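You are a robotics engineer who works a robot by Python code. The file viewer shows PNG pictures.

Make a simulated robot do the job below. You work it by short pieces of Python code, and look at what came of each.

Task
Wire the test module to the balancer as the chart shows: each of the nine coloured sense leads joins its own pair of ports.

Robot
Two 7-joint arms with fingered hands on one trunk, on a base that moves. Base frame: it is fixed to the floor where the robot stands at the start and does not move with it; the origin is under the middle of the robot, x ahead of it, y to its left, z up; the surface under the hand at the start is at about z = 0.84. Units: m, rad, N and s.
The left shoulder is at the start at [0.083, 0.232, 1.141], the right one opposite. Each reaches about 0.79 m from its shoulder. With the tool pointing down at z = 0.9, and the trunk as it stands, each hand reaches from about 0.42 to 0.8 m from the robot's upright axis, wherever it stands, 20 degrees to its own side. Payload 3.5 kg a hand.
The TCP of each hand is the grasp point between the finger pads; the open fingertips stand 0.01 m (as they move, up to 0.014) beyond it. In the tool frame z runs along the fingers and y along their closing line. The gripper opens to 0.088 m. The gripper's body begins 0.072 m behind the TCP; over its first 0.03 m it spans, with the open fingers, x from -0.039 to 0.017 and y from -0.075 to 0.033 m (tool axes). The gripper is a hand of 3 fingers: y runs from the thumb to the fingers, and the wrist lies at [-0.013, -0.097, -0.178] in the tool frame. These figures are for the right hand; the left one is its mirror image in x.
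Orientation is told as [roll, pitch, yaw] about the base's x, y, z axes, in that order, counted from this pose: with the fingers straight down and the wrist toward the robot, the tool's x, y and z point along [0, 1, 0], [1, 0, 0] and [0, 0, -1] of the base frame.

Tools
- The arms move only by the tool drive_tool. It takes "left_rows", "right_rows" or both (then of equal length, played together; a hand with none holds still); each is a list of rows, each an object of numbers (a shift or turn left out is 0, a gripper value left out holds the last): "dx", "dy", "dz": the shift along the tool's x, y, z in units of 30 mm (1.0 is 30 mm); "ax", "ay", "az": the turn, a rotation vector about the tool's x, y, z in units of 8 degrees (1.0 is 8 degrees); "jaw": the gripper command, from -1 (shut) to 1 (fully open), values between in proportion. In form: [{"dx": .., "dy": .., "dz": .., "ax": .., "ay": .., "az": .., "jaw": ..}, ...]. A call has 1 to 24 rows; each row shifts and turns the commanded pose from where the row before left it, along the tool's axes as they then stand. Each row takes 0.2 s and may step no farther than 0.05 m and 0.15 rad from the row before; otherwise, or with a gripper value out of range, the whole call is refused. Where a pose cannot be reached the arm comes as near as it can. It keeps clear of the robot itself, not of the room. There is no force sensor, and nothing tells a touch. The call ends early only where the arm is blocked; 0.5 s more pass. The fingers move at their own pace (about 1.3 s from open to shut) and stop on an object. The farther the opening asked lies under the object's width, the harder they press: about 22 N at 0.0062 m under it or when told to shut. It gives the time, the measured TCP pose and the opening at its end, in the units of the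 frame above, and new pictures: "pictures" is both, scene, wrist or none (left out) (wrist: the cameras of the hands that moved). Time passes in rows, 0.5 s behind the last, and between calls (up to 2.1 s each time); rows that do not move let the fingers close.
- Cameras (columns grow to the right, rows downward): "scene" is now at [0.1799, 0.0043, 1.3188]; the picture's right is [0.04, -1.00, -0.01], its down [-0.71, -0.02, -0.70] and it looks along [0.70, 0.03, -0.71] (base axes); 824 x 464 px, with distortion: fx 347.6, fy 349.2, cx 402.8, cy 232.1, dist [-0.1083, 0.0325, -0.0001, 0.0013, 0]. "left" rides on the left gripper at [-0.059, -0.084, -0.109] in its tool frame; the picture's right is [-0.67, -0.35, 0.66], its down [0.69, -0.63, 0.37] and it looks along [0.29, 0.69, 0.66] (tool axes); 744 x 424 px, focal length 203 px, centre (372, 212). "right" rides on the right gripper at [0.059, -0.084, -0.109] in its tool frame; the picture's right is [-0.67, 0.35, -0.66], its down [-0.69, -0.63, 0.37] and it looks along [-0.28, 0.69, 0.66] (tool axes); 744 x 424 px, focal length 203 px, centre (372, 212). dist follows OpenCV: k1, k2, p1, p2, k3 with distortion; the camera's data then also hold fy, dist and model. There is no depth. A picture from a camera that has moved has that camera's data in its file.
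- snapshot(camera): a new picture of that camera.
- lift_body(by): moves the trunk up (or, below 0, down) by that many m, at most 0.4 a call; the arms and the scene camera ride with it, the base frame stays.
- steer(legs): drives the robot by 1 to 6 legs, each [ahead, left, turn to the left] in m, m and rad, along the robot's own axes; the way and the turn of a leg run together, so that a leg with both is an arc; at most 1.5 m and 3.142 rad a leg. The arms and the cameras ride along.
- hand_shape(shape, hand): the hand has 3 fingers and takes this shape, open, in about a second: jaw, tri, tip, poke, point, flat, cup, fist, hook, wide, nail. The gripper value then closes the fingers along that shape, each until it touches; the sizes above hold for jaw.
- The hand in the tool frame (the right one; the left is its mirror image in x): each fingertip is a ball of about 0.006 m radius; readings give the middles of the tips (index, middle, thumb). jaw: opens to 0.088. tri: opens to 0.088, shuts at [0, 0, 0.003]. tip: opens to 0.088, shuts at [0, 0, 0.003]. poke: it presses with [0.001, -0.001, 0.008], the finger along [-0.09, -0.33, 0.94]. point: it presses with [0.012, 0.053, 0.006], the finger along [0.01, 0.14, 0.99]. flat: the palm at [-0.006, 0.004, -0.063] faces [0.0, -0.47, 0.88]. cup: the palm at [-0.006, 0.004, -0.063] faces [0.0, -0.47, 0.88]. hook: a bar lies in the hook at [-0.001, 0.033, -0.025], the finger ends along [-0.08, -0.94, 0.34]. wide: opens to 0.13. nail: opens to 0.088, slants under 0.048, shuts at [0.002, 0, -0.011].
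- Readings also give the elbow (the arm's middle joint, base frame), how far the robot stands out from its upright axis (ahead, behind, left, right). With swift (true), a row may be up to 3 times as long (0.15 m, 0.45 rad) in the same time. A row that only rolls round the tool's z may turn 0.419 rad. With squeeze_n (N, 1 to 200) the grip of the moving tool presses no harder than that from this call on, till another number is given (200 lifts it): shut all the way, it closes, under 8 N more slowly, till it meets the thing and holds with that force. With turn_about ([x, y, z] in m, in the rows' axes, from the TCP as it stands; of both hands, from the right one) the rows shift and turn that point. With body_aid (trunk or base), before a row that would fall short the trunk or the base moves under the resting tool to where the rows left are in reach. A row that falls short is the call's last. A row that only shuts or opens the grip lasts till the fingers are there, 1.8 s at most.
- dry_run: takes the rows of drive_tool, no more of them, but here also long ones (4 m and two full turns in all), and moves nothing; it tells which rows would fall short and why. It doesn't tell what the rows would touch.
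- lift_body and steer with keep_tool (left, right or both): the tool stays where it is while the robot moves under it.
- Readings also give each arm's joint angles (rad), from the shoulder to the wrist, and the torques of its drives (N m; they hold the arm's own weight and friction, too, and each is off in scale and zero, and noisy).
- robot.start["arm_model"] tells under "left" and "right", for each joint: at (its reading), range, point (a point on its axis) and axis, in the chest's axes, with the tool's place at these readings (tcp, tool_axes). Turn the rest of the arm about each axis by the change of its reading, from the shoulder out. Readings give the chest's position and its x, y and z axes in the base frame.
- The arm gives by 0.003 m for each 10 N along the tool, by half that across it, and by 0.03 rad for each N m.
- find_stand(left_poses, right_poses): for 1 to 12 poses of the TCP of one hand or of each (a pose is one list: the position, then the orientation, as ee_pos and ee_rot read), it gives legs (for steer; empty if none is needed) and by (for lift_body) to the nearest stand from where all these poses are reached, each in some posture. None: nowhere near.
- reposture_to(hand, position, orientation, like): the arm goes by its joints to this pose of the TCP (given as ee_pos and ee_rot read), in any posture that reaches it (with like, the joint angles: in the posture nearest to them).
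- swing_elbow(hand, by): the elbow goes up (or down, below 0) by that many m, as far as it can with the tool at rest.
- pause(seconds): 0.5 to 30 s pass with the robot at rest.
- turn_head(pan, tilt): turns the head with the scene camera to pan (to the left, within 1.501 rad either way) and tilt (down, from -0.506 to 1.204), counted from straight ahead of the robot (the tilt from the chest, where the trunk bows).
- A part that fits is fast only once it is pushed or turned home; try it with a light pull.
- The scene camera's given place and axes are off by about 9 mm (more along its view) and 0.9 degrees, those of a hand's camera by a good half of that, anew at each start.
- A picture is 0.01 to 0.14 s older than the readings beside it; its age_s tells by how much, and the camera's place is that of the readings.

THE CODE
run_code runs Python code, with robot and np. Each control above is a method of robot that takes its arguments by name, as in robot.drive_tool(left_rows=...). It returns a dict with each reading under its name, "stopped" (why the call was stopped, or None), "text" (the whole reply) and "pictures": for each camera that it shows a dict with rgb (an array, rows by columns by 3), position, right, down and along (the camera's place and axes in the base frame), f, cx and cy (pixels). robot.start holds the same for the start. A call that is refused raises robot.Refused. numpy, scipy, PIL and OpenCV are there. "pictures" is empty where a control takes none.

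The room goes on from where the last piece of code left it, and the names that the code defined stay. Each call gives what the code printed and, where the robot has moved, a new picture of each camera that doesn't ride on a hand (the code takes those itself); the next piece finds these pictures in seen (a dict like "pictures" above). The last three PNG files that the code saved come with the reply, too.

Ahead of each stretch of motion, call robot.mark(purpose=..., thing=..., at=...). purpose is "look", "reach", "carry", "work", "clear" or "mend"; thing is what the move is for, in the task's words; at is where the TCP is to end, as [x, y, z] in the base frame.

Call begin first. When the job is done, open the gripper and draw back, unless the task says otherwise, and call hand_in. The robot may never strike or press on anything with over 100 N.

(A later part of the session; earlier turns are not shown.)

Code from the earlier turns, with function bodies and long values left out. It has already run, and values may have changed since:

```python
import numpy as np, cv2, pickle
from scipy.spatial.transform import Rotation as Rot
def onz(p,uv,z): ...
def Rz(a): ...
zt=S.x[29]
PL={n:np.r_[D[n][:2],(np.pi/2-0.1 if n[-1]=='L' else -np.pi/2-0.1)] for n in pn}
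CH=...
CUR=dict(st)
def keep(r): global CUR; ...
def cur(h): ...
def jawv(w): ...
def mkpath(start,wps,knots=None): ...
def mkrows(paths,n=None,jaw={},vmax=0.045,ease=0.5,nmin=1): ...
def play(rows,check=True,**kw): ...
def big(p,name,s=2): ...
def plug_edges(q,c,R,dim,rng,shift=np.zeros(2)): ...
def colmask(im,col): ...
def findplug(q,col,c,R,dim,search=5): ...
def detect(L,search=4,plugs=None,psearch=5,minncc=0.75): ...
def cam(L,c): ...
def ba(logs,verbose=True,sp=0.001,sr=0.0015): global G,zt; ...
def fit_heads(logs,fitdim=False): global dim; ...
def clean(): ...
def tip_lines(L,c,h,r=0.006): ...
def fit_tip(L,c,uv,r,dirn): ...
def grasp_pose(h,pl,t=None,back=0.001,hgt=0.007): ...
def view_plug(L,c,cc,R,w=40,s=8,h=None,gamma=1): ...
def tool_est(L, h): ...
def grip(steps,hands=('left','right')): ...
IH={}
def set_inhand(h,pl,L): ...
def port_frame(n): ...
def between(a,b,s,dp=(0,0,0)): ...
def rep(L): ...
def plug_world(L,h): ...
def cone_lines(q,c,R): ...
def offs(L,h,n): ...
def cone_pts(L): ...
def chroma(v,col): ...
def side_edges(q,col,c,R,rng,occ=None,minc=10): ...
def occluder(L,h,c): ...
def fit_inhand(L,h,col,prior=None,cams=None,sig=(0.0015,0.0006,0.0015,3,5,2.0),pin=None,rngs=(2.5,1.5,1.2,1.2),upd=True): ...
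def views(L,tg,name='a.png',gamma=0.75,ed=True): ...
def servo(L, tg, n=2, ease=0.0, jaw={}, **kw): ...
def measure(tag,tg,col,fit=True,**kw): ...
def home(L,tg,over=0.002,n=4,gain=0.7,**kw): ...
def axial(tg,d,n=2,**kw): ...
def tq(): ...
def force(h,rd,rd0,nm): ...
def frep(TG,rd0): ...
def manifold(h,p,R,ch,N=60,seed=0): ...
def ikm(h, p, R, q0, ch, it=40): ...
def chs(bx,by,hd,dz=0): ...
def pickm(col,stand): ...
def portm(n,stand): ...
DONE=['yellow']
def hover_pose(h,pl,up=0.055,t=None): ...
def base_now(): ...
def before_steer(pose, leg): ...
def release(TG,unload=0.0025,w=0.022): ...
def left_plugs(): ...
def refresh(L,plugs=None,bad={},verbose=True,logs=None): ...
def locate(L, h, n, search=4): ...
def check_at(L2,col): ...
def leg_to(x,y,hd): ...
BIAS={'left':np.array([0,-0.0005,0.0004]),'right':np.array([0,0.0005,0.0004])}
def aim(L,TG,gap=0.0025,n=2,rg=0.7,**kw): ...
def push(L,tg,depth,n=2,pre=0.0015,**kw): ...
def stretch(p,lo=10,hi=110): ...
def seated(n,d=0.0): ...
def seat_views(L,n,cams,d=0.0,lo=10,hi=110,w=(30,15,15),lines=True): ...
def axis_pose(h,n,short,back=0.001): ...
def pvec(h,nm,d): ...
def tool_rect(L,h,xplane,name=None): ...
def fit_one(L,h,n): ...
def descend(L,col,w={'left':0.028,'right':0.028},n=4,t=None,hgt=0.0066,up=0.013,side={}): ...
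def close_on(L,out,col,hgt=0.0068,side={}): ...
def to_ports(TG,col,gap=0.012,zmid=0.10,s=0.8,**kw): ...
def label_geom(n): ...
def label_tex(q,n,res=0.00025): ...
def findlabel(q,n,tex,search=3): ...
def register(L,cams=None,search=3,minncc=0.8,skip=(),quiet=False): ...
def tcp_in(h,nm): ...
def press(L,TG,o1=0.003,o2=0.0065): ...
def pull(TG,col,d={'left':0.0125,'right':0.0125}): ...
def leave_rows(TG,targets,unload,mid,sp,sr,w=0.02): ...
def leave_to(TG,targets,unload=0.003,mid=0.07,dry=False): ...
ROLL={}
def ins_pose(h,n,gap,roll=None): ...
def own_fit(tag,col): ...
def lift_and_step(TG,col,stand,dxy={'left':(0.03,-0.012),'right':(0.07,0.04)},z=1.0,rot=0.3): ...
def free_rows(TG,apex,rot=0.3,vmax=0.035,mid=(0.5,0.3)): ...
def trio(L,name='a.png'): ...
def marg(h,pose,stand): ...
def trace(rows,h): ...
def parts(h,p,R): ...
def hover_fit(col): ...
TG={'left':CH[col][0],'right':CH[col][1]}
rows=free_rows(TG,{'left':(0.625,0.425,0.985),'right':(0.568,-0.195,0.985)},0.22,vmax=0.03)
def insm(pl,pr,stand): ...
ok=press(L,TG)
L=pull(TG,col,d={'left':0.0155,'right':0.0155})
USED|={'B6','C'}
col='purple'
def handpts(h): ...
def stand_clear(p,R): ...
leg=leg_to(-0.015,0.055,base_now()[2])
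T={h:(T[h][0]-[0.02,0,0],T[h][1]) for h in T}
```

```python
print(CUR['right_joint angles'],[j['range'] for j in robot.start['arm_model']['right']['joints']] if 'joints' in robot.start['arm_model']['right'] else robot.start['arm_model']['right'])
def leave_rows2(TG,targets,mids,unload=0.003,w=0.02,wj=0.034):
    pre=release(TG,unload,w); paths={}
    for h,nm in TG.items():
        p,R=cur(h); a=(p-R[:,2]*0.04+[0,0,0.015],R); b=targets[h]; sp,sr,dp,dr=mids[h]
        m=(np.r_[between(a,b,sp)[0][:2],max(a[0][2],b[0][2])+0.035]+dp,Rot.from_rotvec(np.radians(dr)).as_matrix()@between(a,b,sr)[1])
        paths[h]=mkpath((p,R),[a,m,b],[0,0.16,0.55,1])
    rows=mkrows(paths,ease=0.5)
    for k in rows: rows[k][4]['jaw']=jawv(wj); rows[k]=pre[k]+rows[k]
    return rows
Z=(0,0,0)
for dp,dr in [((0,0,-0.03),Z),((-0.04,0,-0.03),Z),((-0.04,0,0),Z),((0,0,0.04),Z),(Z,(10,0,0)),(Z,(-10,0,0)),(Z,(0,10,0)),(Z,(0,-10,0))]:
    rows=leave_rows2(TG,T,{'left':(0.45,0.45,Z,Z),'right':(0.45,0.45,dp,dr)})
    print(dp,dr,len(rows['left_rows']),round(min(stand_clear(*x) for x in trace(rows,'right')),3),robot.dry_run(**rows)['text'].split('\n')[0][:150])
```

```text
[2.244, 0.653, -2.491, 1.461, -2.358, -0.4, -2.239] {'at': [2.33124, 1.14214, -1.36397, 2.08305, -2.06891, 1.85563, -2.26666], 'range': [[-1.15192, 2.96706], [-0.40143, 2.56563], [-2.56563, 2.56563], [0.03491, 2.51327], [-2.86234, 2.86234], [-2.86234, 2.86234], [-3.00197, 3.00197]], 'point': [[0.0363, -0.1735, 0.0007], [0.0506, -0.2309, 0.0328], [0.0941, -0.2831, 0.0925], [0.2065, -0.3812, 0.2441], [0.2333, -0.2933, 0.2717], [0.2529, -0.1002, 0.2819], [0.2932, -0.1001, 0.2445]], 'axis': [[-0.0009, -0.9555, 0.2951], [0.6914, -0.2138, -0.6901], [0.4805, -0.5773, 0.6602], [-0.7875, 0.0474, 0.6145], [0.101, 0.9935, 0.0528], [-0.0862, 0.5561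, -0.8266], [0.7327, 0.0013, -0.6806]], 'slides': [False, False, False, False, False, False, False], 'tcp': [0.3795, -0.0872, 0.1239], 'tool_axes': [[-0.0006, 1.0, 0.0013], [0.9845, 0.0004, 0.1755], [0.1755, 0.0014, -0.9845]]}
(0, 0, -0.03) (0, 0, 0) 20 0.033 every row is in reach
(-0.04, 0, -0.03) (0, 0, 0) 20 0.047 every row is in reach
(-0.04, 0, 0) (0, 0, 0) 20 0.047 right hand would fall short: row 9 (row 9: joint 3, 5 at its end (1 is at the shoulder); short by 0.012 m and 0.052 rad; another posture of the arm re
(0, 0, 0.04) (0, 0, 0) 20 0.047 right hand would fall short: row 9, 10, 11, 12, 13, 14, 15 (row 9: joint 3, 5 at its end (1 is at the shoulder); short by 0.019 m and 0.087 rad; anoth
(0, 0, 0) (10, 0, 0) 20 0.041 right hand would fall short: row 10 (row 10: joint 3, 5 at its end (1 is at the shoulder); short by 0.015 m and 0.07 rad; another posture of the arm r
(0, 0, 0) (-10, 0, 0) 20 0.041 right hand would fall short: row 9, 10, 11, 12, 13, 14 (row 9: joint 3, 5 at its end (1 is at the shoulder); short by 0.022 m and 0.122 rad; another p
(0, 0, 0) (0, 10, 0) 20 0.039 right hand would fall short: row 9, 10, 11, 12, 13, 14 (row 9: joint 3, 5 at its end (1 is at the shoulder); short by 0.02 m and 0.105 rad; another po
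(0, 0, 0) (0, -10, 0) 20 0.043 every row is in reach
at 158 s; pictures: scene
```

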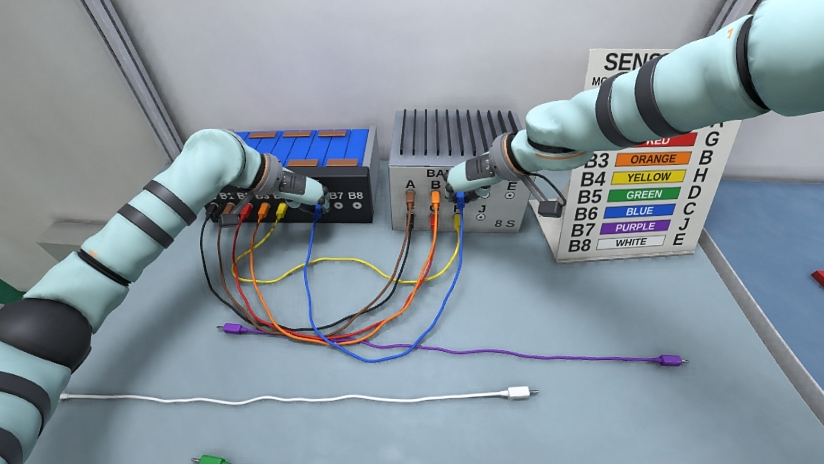

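```python
rows=leave_rows2(TG,T,{'left':(0.45,0.45,Z,Z),'right':(0.45,0.45,(-0.03,0,-0.035),(0,-6,0))})
print(len(rows['left_rows']),round(min(stand_clear(*x) for x in trace(rows,'right')),3)); print([np.round(x[0],3).tolist() for x in trace(rows,'left')[::2]])
robot.mark(purpose='clear',thing='let go of the blue plugs and draw back',at=[float(v) for v in T['left'][0]])
play(rows); print({h:np.round(1000*(cur(h)[0]-T[h][0]),1) for h in T})
robot.mark(purpose='reach',thing='purple sense lead, both plugs',at=[float(v) for v in grasp_pose('left',PL['purpleL'])[0]])
keep(robot.steer(legs=[leg])); print(base_now()); L=hover_fit(col)
```

```text
20 0.047
[[0.801, 0.181, 0.891], [0.797, 0.182, 0.904], [0.787, 0.183, 0.934], [0.777, 0.187, 0.952], [0.768, 0.204, 0.967], [0.758, 0.227, 0.976], [0.748, 0.247, 0.975], [0.738, 0.265, 0.966], [0.729, 0.28, 0.952], [0.723, 0.293, 0.937]]
{'left': array([1.8, 1.4, 0.4]), 'right': array([-0.1,  1.9,  1. ])}
[-0.0083  0.0607 -0.0962]
 reg scene [ 0.   0.1 -0.9  0.1 -0.3 -0.1] B5:0.0 B7:0.0 B8:0.0 D:0.0 E:0.0 J:0.1 | B1:0.2 B2:0.0 B3:0.2 B4:0.1 B5:0.1 B6:0.1 B7:0.1 B8:0.2 A:0.0 B:0.1 C:0.0 D:0.0 E:0.0 J:0.1
 reg left [-1.2  1.5 -1.9 -0.1  0.2 -2. ] B5:0.1 B7:0.2 B8:0.4 | B1:0.3 B2:0.2 B3:0.2 B4:0.1 B5:0.1 B6:0.1 B7:0.1
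 reg right [0. 0. 0. 0. 0. 0.]  | 
purpleL was [0.5897 0.3003] 81.4 now [0.5897 0.3003] 81.8
purpleR was [ 0.4892 -0.3359] -99.6 now [ 0.49   -0.3341] -99.1
at 165 s; pictures: scene, a.png
```

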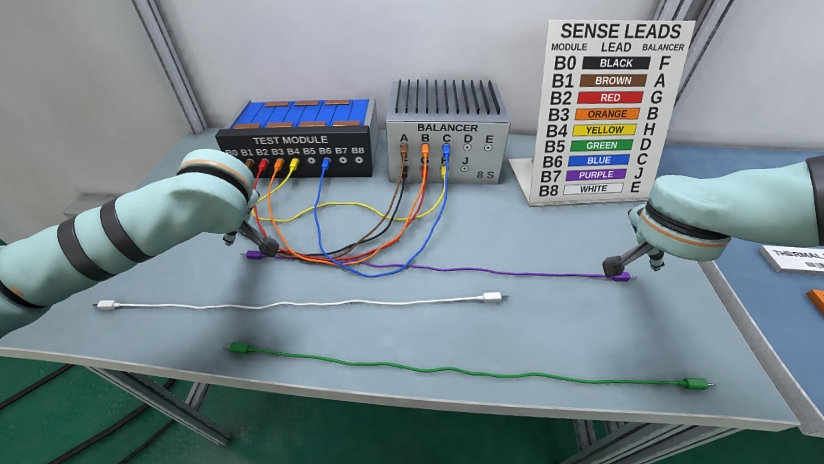

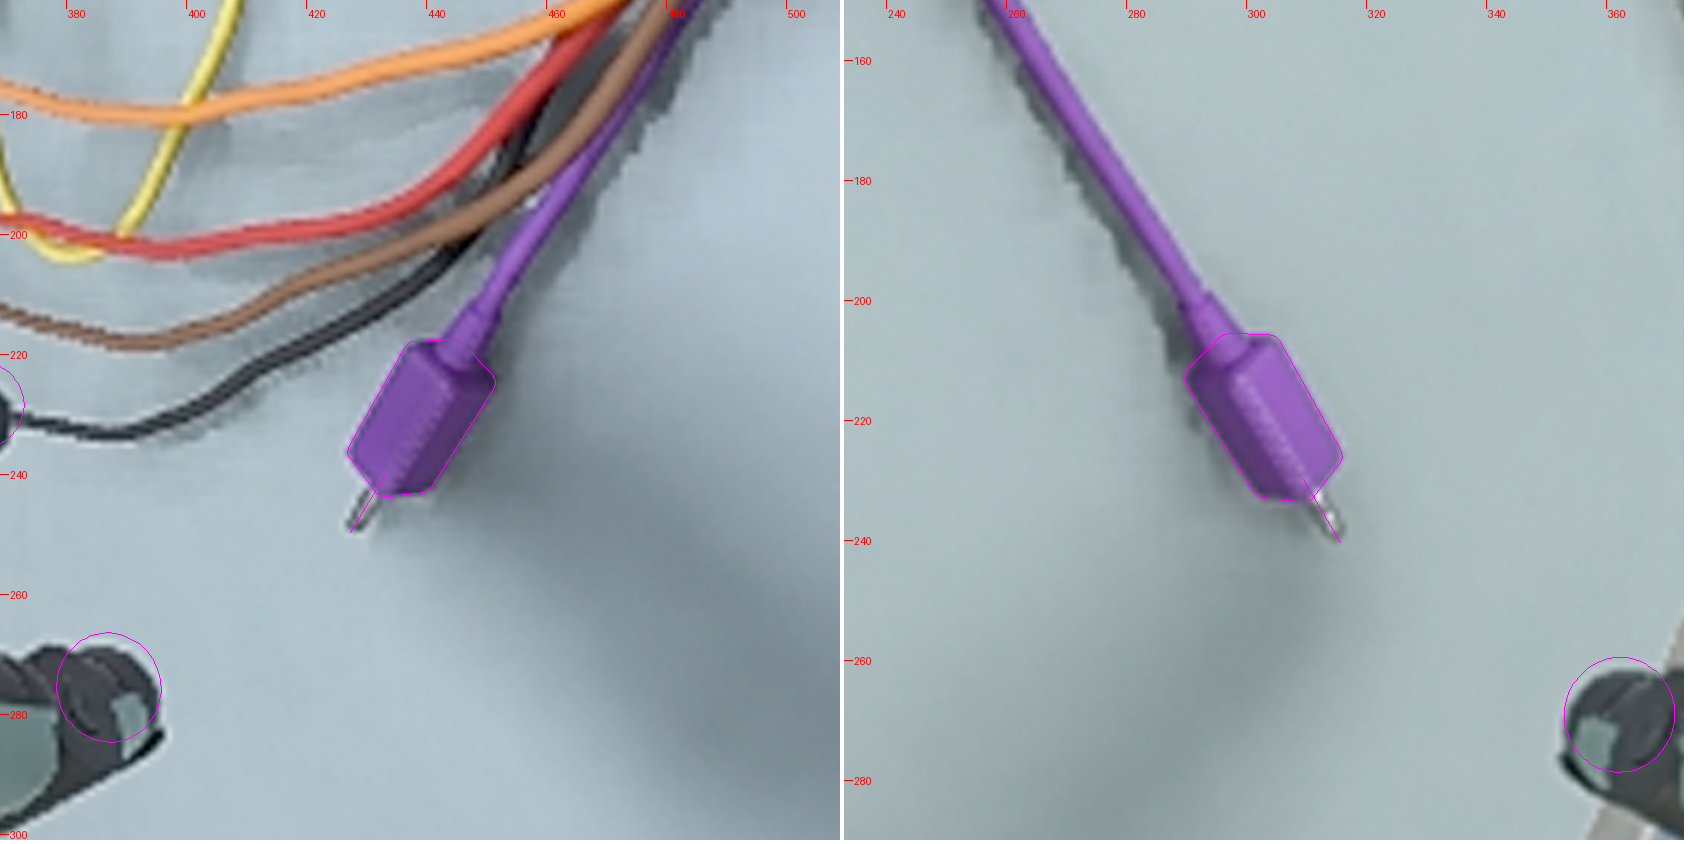

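```python
q=cam(L,'left'); v=PL['purpleL']; Rp=Rz(v[2])
for nm,pts,z in(('black',[(392,233),(405,228),(415,220),(430,212),(442,204)],0.002),('brown',[(395,218),(410,213),(425,205),(442,198),(455,191)],0.004)):
    print(nm,[np.round((Rp.T@(onz(q,np.array(p,float),zt+z)[0]-np.r_[v[:2],zt]))[:2]*1000,0).tolist() for p in pts])
```

```text
black [[70.0, -69.0], [42.0, -50.0], [20.0, -40.0], [-4.0, -25.0], [-22.0, -16.0]]
brown [[45.0, -74.0], [17.0, -51.0], [-7.0, -34.0], [-28.0, -18.0], [-43.0, -9.0]]
at 165 s; pictures: none, as the robot has not moved
```

```python
side={'left':0.001}
L,out=descend(L,col,w={'left':0.022,'right':0.028},n=5,side=side)
```

```text
left pinch in plug frame mm [-1.3 -0.7 18.7] shift (array([1. , 0.3]), np.float32(0.92), np.float64(0.15)) reg [ 0.1 -1.3 -0.7  0.8 -0.   0.1] ['B5', 'B7']
right pinch in plug frame mm [-1.6  0.6 20.4] shift (array([1.3, 1.6]), np.float32(0.96), np.float64(0.12)) reg [0. 0. 0. 0. 0. 0.] []
at 167 s; pictures: scene, a.png
```

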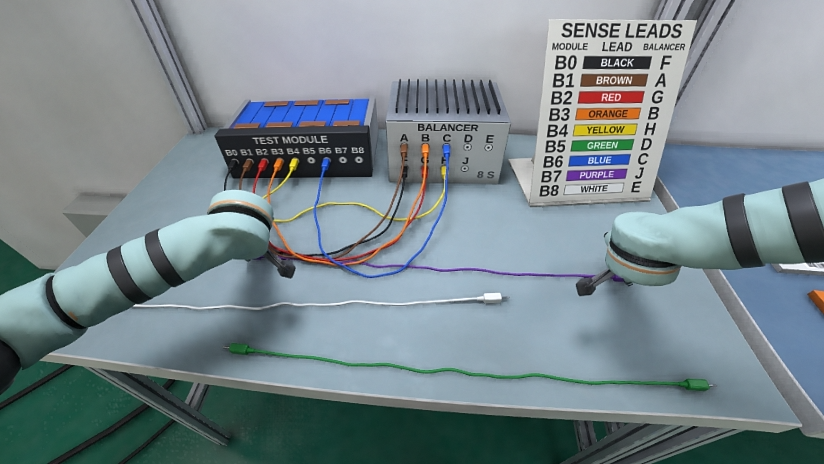

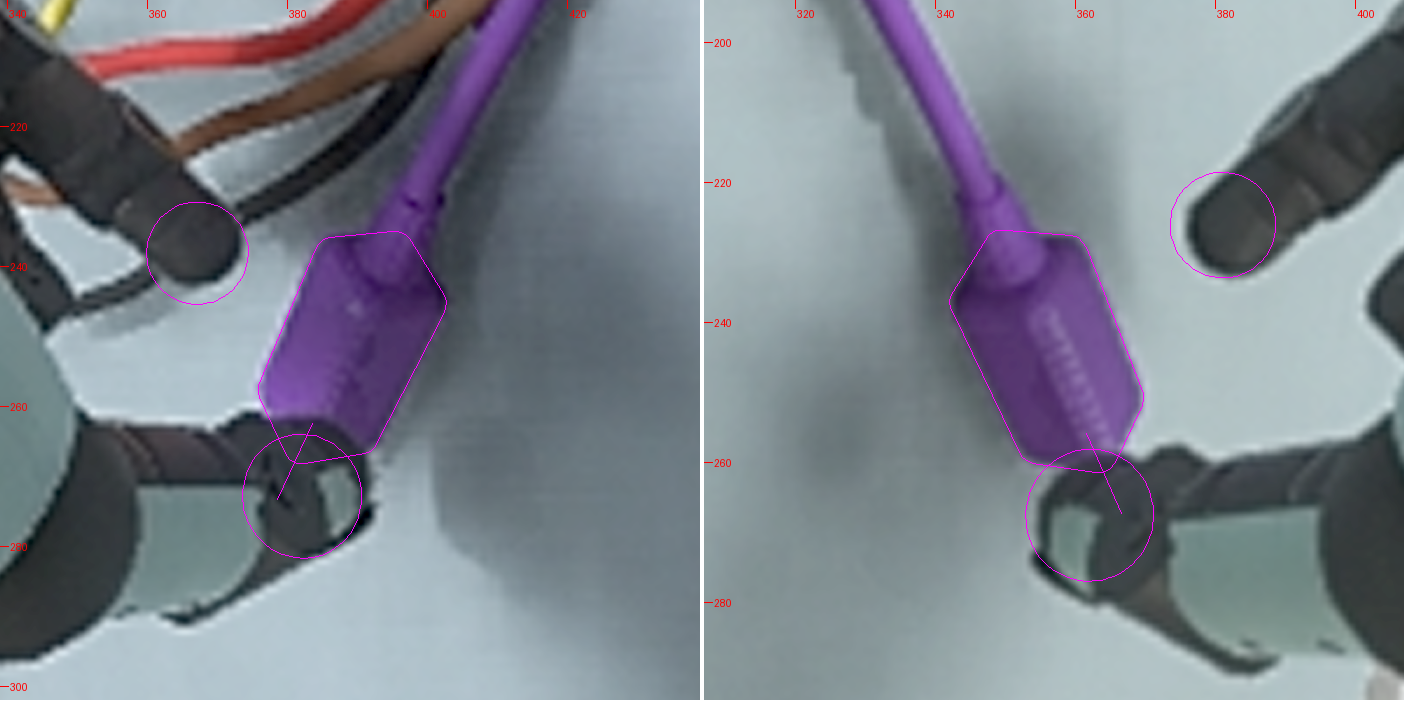

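```python
L=close_on(L,out,col,side=side)
TG={'left':CH[col][0],'right':CH[col][1]}; print(TG)
rows=free_rows(TG,{'left':(0.50,0.34,1.0),'right':(0.432,-0.28,1.0)},0.22,vmax=0.03); print(len(rows['left_rows']),robot.dry_run(**rows)['text'].split('\n')[0][:200])
q=cam(L,'scene'); print(onz(q,np.array([372.,276]),zt+0.003))
```

```text
gaps 0.0083 0.0078 [[-0.0003, 0.0098, 0.0027], [-0.0003, -0.0087, 0.002]] [[0.0003, 0.0111, 0.0025], [0.0003, -0.0105, 0.0026]]
{'left': 'B7', 'right': 'J'}
dist [0.641 0.637 0.635 0.633 0.633 0.633 0.631 0.63  0.628 0.626 0.624]
9 every row is in reach
[[0.5291 0.0848 0.8442]]
at 168 s; pictures: scene, a.png
```

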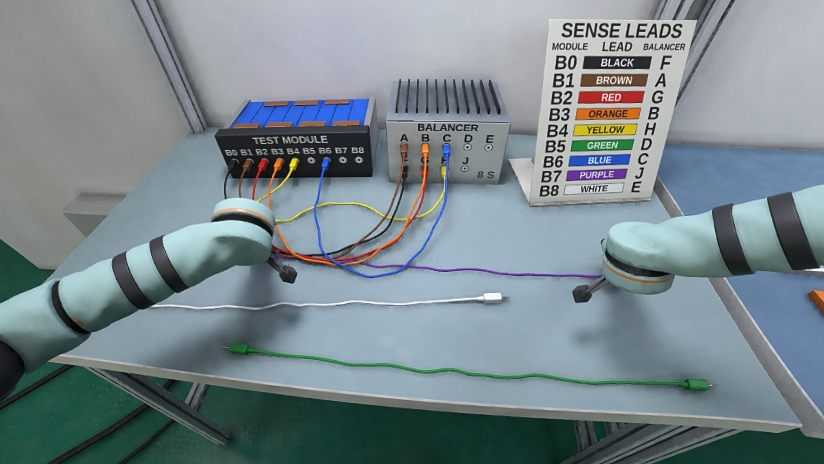

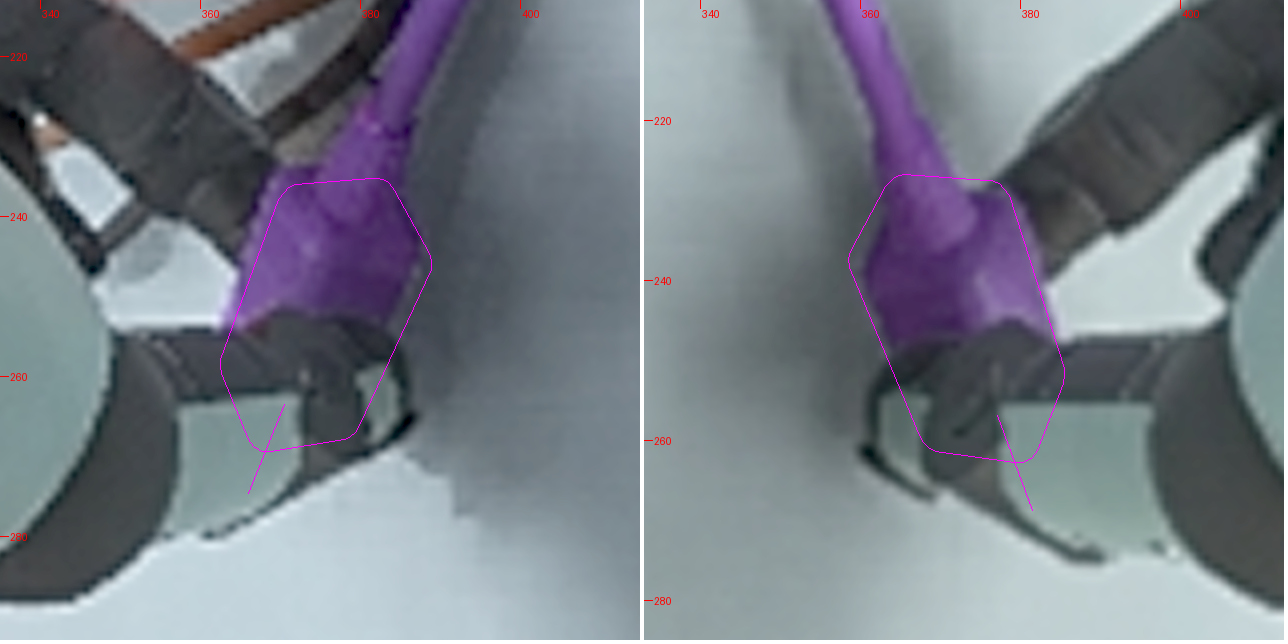

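```python
robot.mark(purpose='carry',thing='purple sense lead out from under the other leads and to B7 and J',at=[float(v) for v in ins_pose('left',TG['left'],0.012)[0]])
play(rows); L=own_fit('carry '+col,col); trio(L); print(CUR['left_finger_gap'],CUR['right_finger_gap'])
```

```text
left fit d(mm) [-2.88 -0.58  0.7 ] roll,pitch-down,yaw [-0.2  1.3  0.3] tip sd [0.91 0.64] {'left': [50, 20]}
right fit d(mm) [ 0.29 -0.16  1.12] roll,pitch-down,yaw [-0.2 -0.8  0.4] tip sd [0.8  0.61] {'right': [66, 24]}
0.0079 0.0082
at 172 s; pictures: scene, a.png
```

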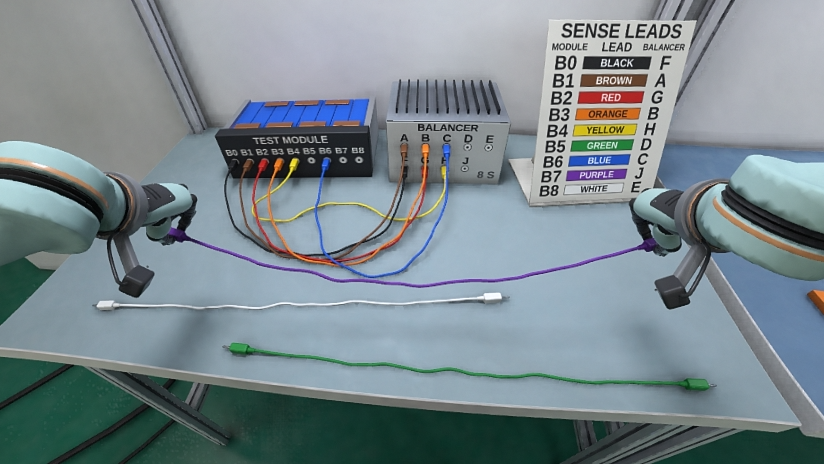

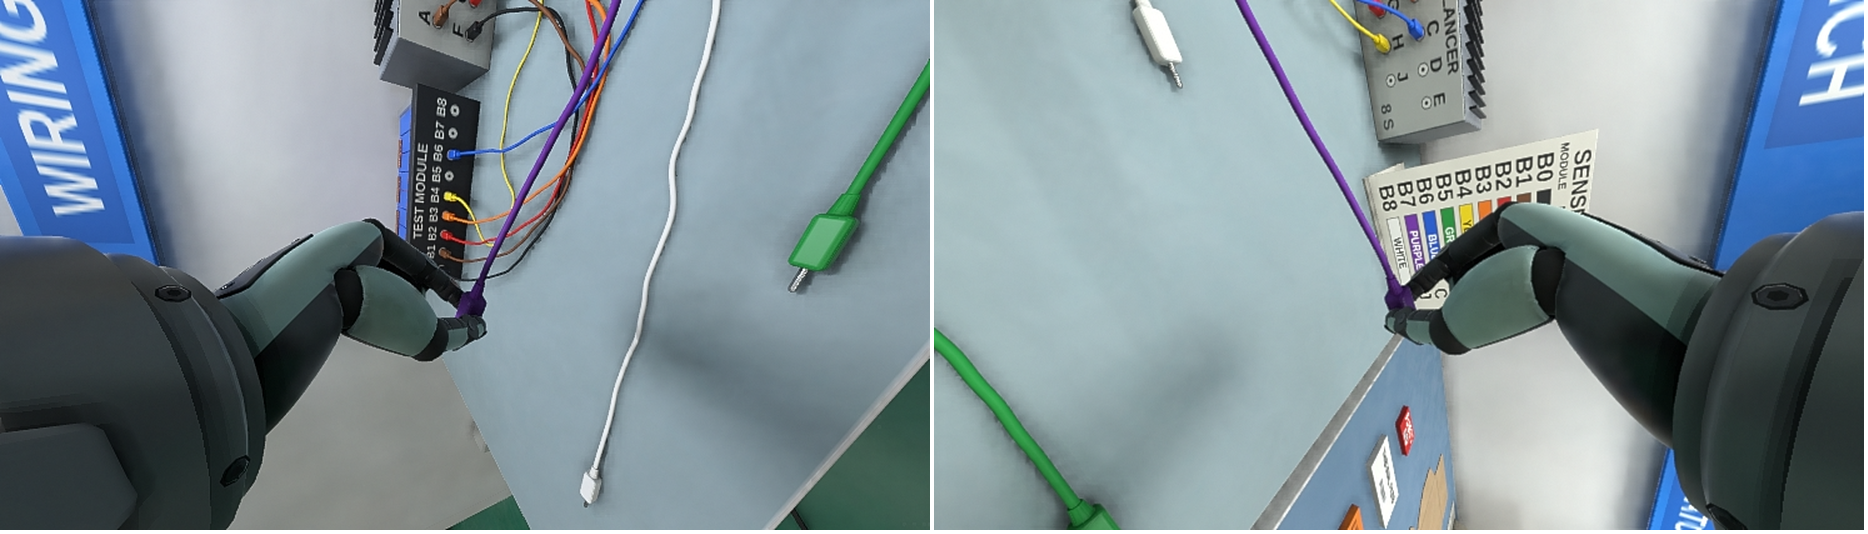

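```python
leg=leg_to(0.137,0.035,base_now()[2]); leg[2]=0.0; keep(robot.steer(legs=[leg])); print(base_now())
def port_rows(TG,gap=0.012,zmid=0.08,s=0.85,mods={}):
    P={}
    for h in TG:
        a=cur(h); b=ins_pose(h,TG[h],gap); sp,sr,dp,dr=mods.get(h,(s,s,Z,Z))
        m=(np.r_[between(a,b,sp)[0][:2],b[0][2]+zmid]+dp,Rot.from_rotvec(np.radians(dr)).as_matrix()@between(a,b,sr)[1]); P[h]=mkpath(a,[m,b],[0,0.65,1])
    return mkrows(P,ease=0.5)
rows=port_rows(TG,zmid=0.07)
print(len(rows['left_rows']),[round(stand_clear(*x),3) for x in trace(rows,'right')],robot.dry_run(**rows)['text'].split('\n')[0][:200])
print([np.round(x[0],3).tolist() for x in trace(rows,'right')]); print([np.round(x[0],3).tolist() for x in trace(rows,'left')])
```

```text
[ 0.1344  0.0376 -0.0935]
15 [np.float64(0.11), np.float64(0.096), np.float64(0.081), np.float64(0.065), np.float64(0.059), np.float64(0.068), np.float64(0.061), np.float64(0.056), np.float64(0.06), np.float64(0.068), np.float64(0.064), np.float64(0.058), np.float64(0.054), np.float64(0.051), np.float64(0.05)] every row is in reach
[[0.591, -0.288, 1.0], [0.604, -0.27, 0.999], [0.618, -0.25, 0.997], [0.634, -0.229, 0.993], [0.65, -0.207, 0.988], [0.664, -0.187, 0.982], [0.678, -0.168, 0.975], [0.689, -0.153, 0.966], [0.699, -0.14, 0.958], [0.706, -0.131, 0.948], [0.711, -0.122, 0.935], [0.716, -0.116, 0.921], [0.719, -0.112, 0.907], [0.721, -0.109, 0.895], [0.722, -0.108, 0.885]]
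[[0.653, 0.304, 0.999], [0.665, 0.288, 0.998], [0.678, 0.271, 0.996], [0.692, 0.253, 0.993], [0.706, 0.234, 0.989], [0.72, 0.217, 0.984], [0.732, 0.201, 0.978], [0.742, 0.187, 0.971], [0.751, 0.177, 0.964], [0.757, 0.169, 0.955], [0.762, 0.162, 0.942], [0.766, 0.156, 0.928], [0.769, 0.152, 0.914], [0.771, 0.15, 0.901], [0.772, 0.149, 0.891]]
at 174 s; pictures: scene
```

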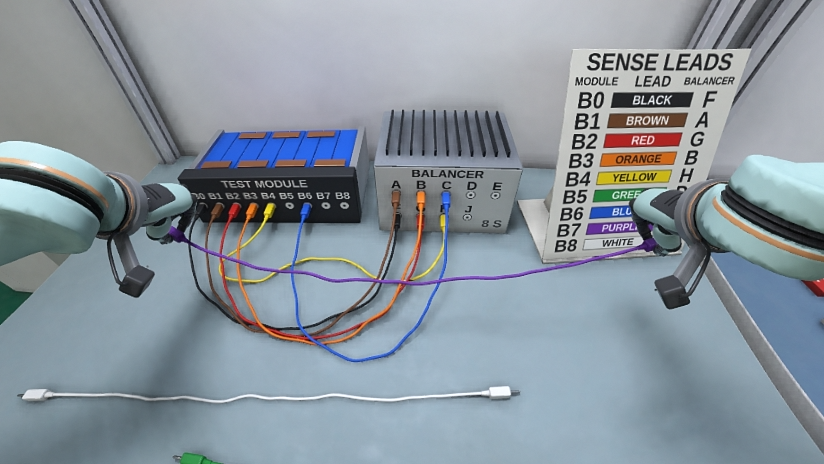

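```python
play(rows); L=measure('pre '+col,TG,col,search=4)
```

```text
reg scene [ 0.1 -0.1  0.3  0.   0.1  0.1] B8:0.1 D:0.1 E:0.0 | B8:0.2 A:0.1 B:0.1 C:0.1 D:0.0 E:0.1
 reg left [-0.4  0.2  0.2 -0.5 -0.1  0.1] B5:0.1 B7:0.6 B8:0.2 | B6:0.5 A:0.1 B:0.1 C:0.1 D:0.0 E:0.1 F:0.1 G:0.0 H:0.0 J:0.1
 reg right [ 0.2 -0.6  0.2 -0.1 -0.1 -0.3] B7:0.0 B8:0.0 D:0.0 E:0.1 J:0.1 | D:0.1 E:0.1
left fit d(mm) [ 0.74 -0.23 -0.54] roll,pitch-down,yaw [-2.8 -1.9  0.1] tip sd [0.83 0.68] {'scene': [16, 5], 'left': [72, 22], 'right': [13, 9]}
left B7 tip (in,left,up) mm [-10.32   0.79   1.77] yaw,pitch-up deg [-0.19  1.82]
right fit d(mm) [ 0.06 -1.12  0.62] roll,pitch-down,yaw [-3.  -3.9  2.5] tip sd [0.55 0.39] {'scene': [13, 7], 'left': [45, 19], 'right': [67, 23]}
right J tip (in,left,up) mm [-13.14   1.26   3.59] yaw,pitch-up deg [1.96 4.3 ]
at 178 s; pictures: scene, a.png
```

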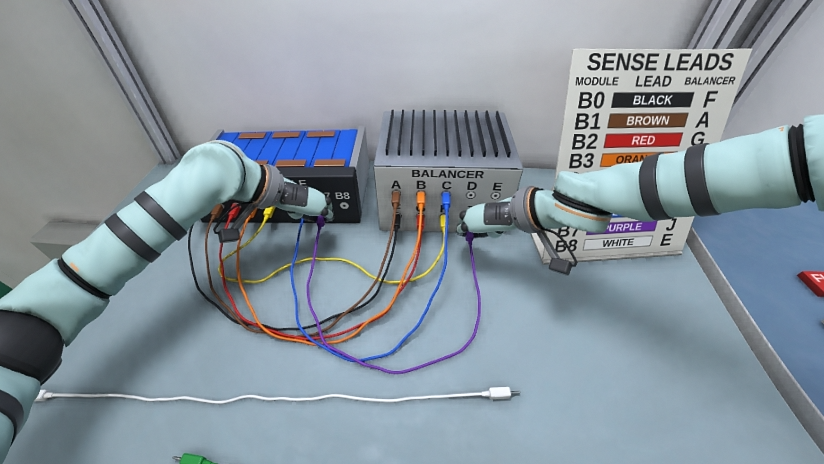

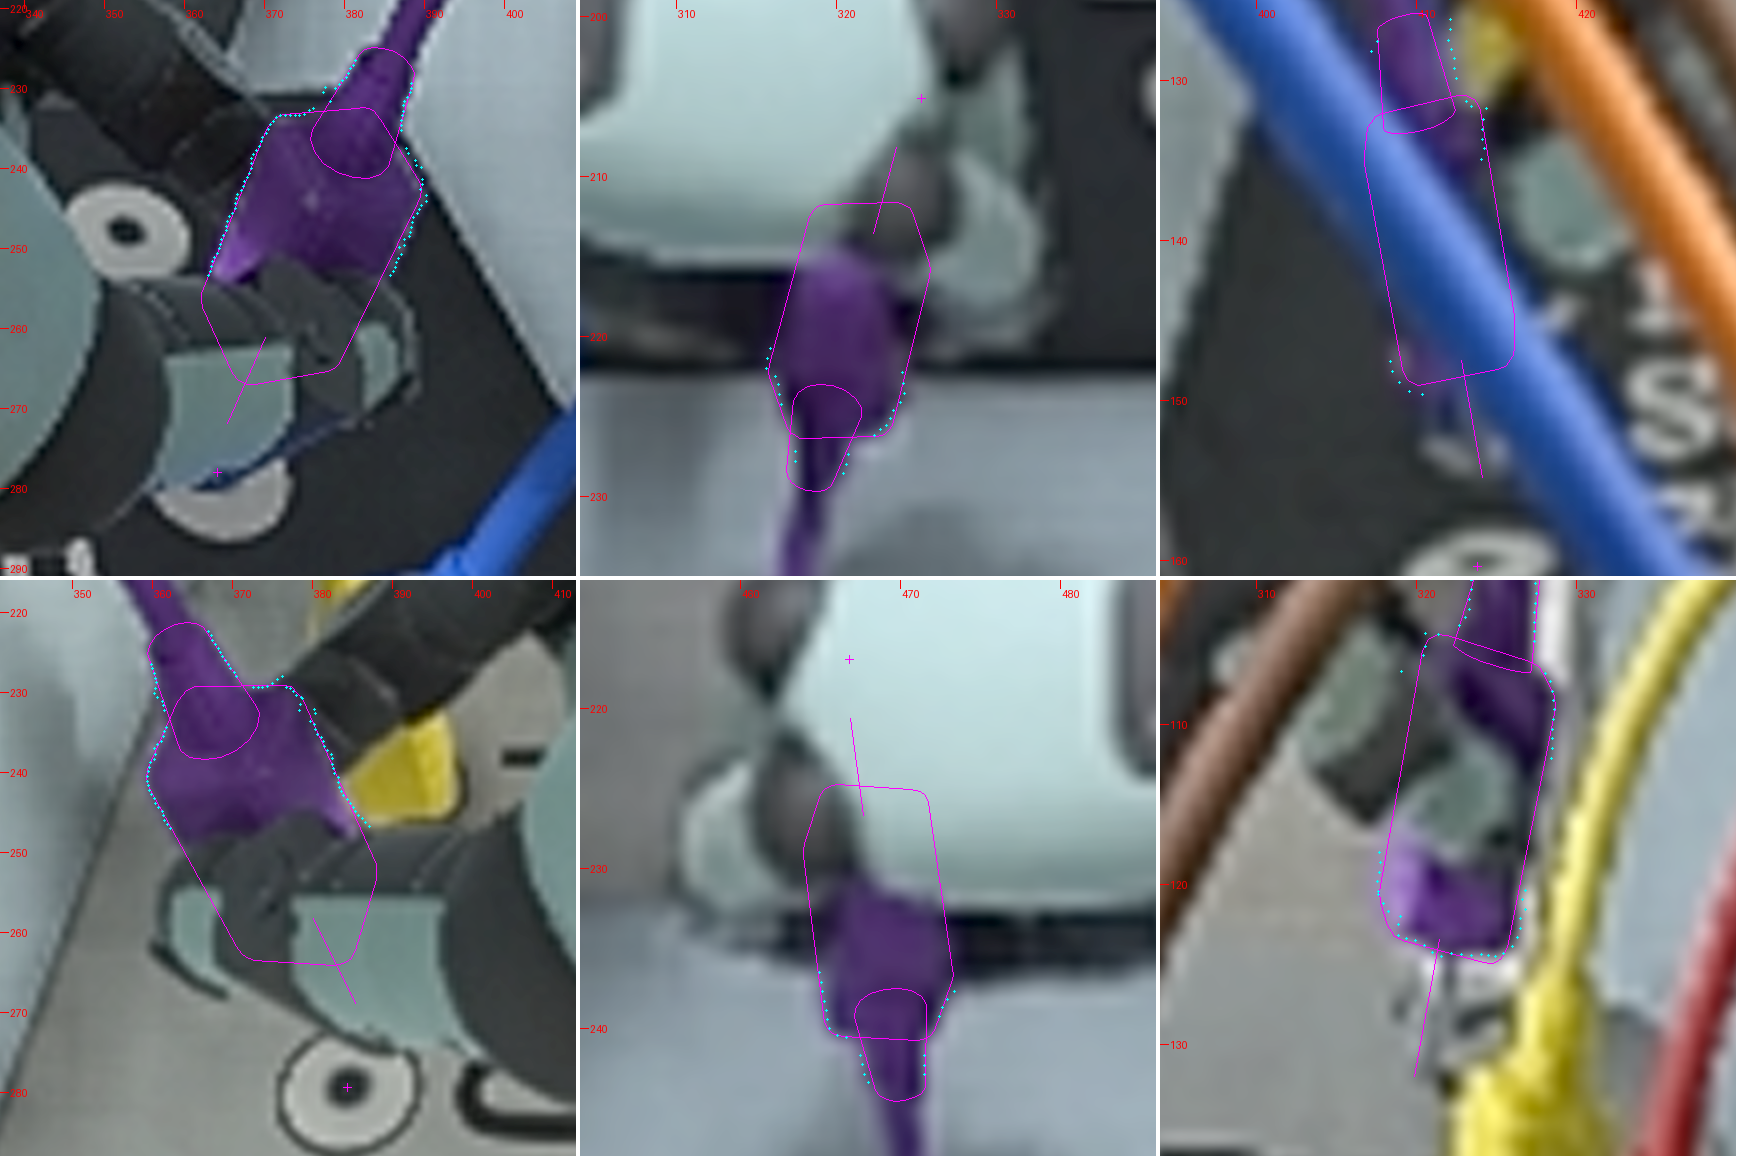

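```python
print(CUR['right_elbow'] if 'right_elbow' in CUR else [ (k,CUR[k]) for k in CUR if 'elbow' in k], stand_clear(*ins_pose('right','J',-0.02)))
robot.mark(purpose='work',thing='plug the purple sense lead into B7 and J',at=[float(v) for v in ins_pose('left',TG['left'],-0.0135)[0]])
IH0=dict(IH); aim(L,TG,gap=0.0035,n=2,rg=0.6); L=measure('near '+col,TG,col,skip=tuple(TG.values()))
```

```text
[0.4502, -0.3541, 1.2113] 0.03770514781308854
 reg scene [-0.1 -0.1  0.4  0.1 -0.1  0. ] B8:0.1 D:0.1 | B8:0.2 A:0.1 B:0.1 C:0.1 D:0.0 E:0.1
 reg left [-0.5 -1.   0.3  0.9 -0.3  0.8] B5:0.1 B8:0.2 | B6:0.6 A:0.1 B:0.0 C:0.1 D:0.0 E:0.0 F:0.0 G:0.0 H:0.0 J:0.1
 reg right [ 0.  -0.   0.3 -0.6 -0.  -0.1] B8:0.1 E:0.3 | D:0.1 E:0.1
left fit d(mm) [ 0.7  -0.43 -0.13] roll,pitch-down,yaw [-0.6 -1.2 -0.2] tip sd [0.8  0.74] {'scene': [18, 3], 'left': [75, 24], 'right': [19, 0]}
left B7 tip (in,left,up) mm [-3.58 -2.01  1.63] yaw,pitch-up deg [-0.18  1.99]
right fit d(mm) [-0.48  0.8  -0.17] roll,pitch-down,yaw [ 1.5  0.2 -4.1] tip sd [0.68 0.46] {'scene': [17, 5], 'left': [27, 17], 'right': [68, 25]}
right J tip (in,left,up) mm [-3.49 -0.49 -0.69] yaw,pitch-up deg [-2.85  1.14]
at 179 s; pictures: scene, a.png
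```

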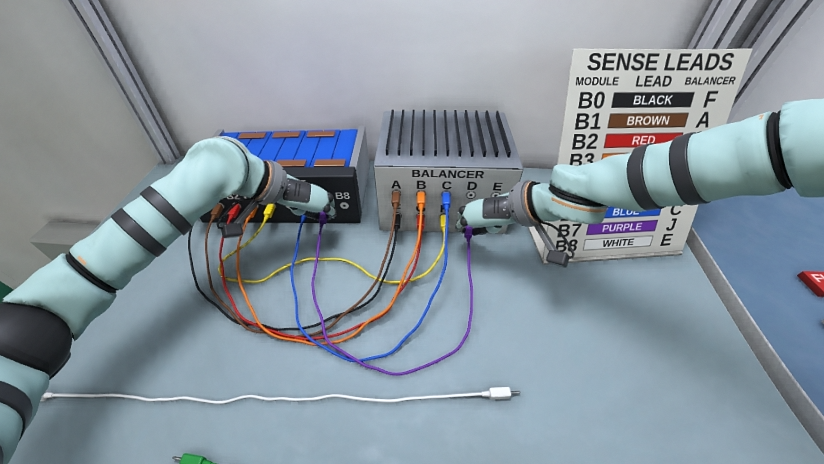

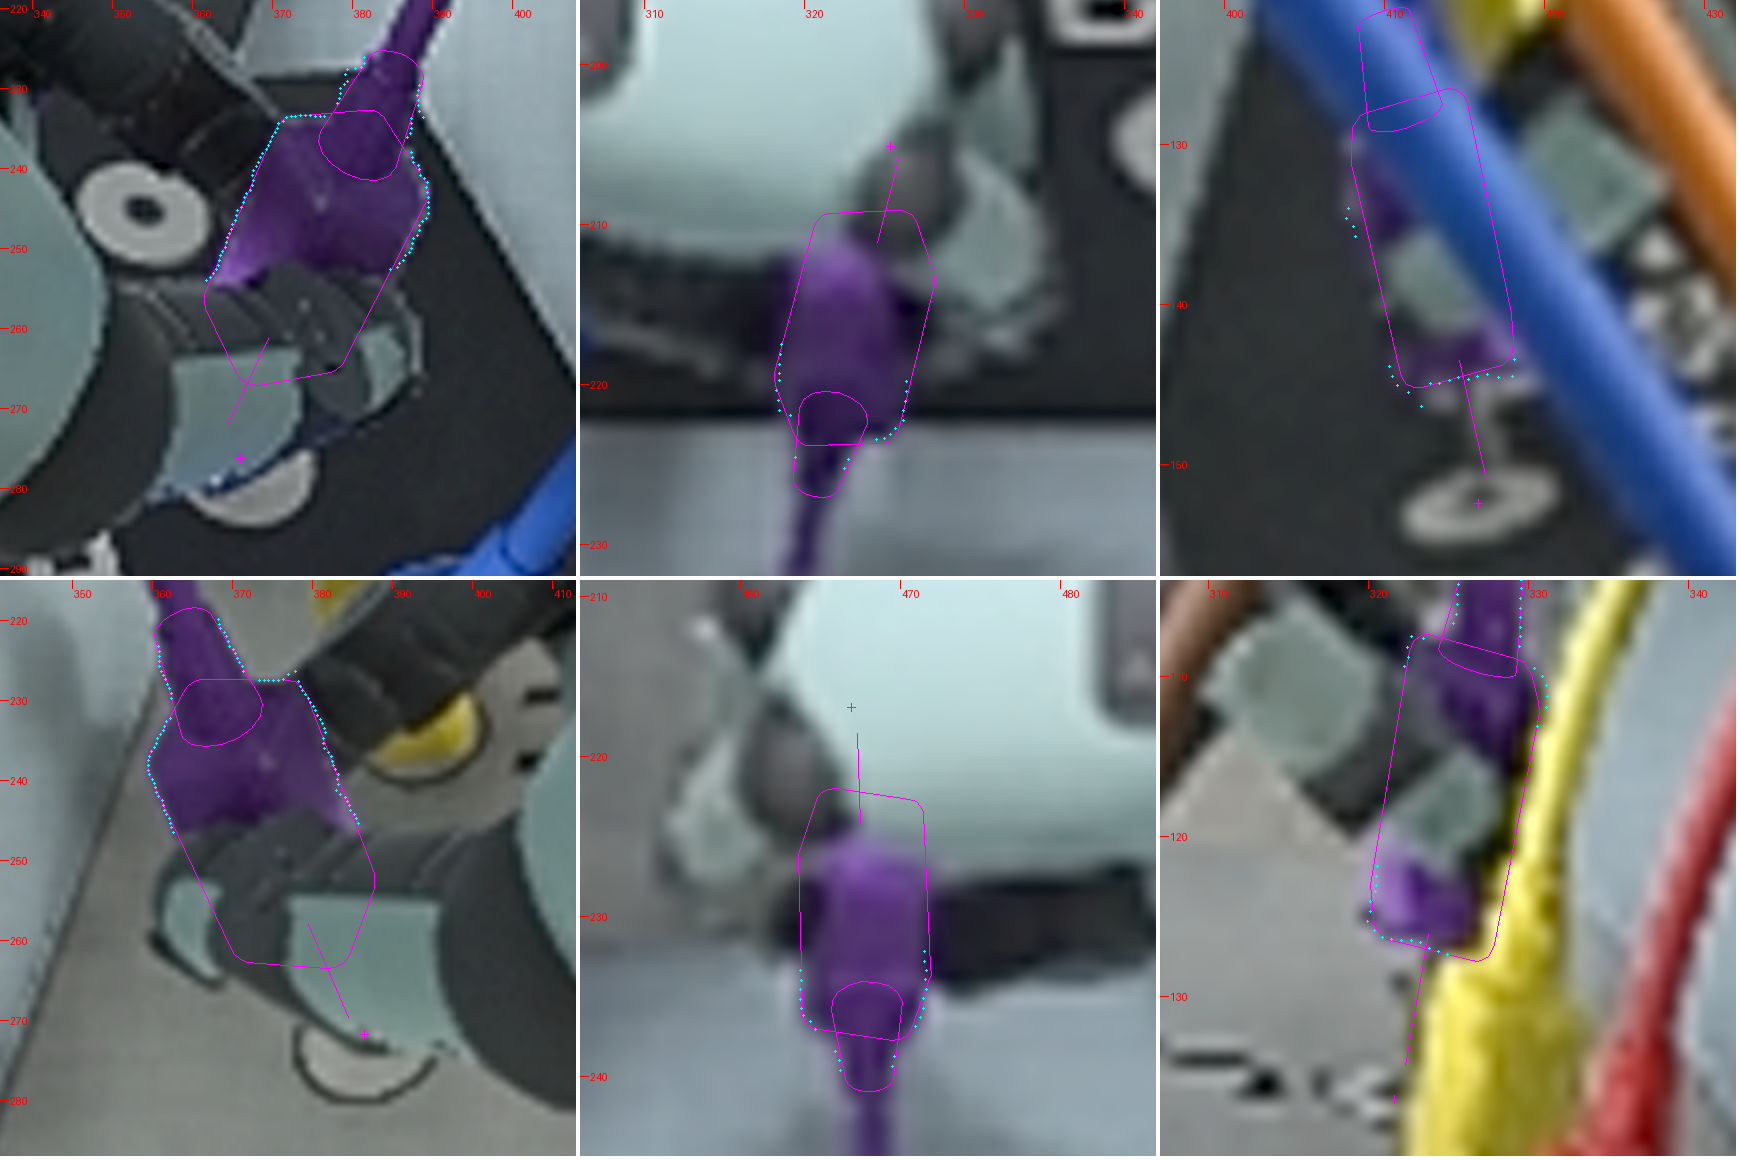

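```python
B0_=dict(BIAS); BIAS['left']=np.array([0,-0.0005,0.0001])
RD0=dict(CUR); IH0=dict(IH); push(L,TG,0.005,n=3); BIAS.update(B0_); frep(TG,RD0); L=measure('in '+col,TG,col,skip=tuple(TG.values()),quiet=True)
```

```text
left F [2.6 0.5 0.5] tcp [-23.1   1.2   3.2] gap 0.0085
right F [ 1.9 -0.2 -0.7] tcp [-25.6   1.2   2.3] gap 0.0075
left fit d(mm) [-0.59  0.08 -0.07] roll,pitch-down,yaw [ 1.7 -1.3 -0.4] tip sd [0.72 0.67] {'scene': [20, 5], 'left': [77, 25], 'right': [29, 2]}
left B7 tip (in,left,up) mm [ 3.36 -0.34  0.9 ] yaw,pitch-up deg [-0.55  3.34]
right fit d(mm) [-0.48 -0.06 -0.17] roll,pitch-down,yaw [-0.3 -0.7 -0.5] tip sd [0.63 0.44] {'scene': [20, 4], 'left': [24, 18], 'right': [70, 27]}
right J tip (in,left,up) mm [3.36 0.52 0.95] yaw,pitch-up deg [-3.33  1.8 ]
at 180 s; pictures: scene, a.png
```

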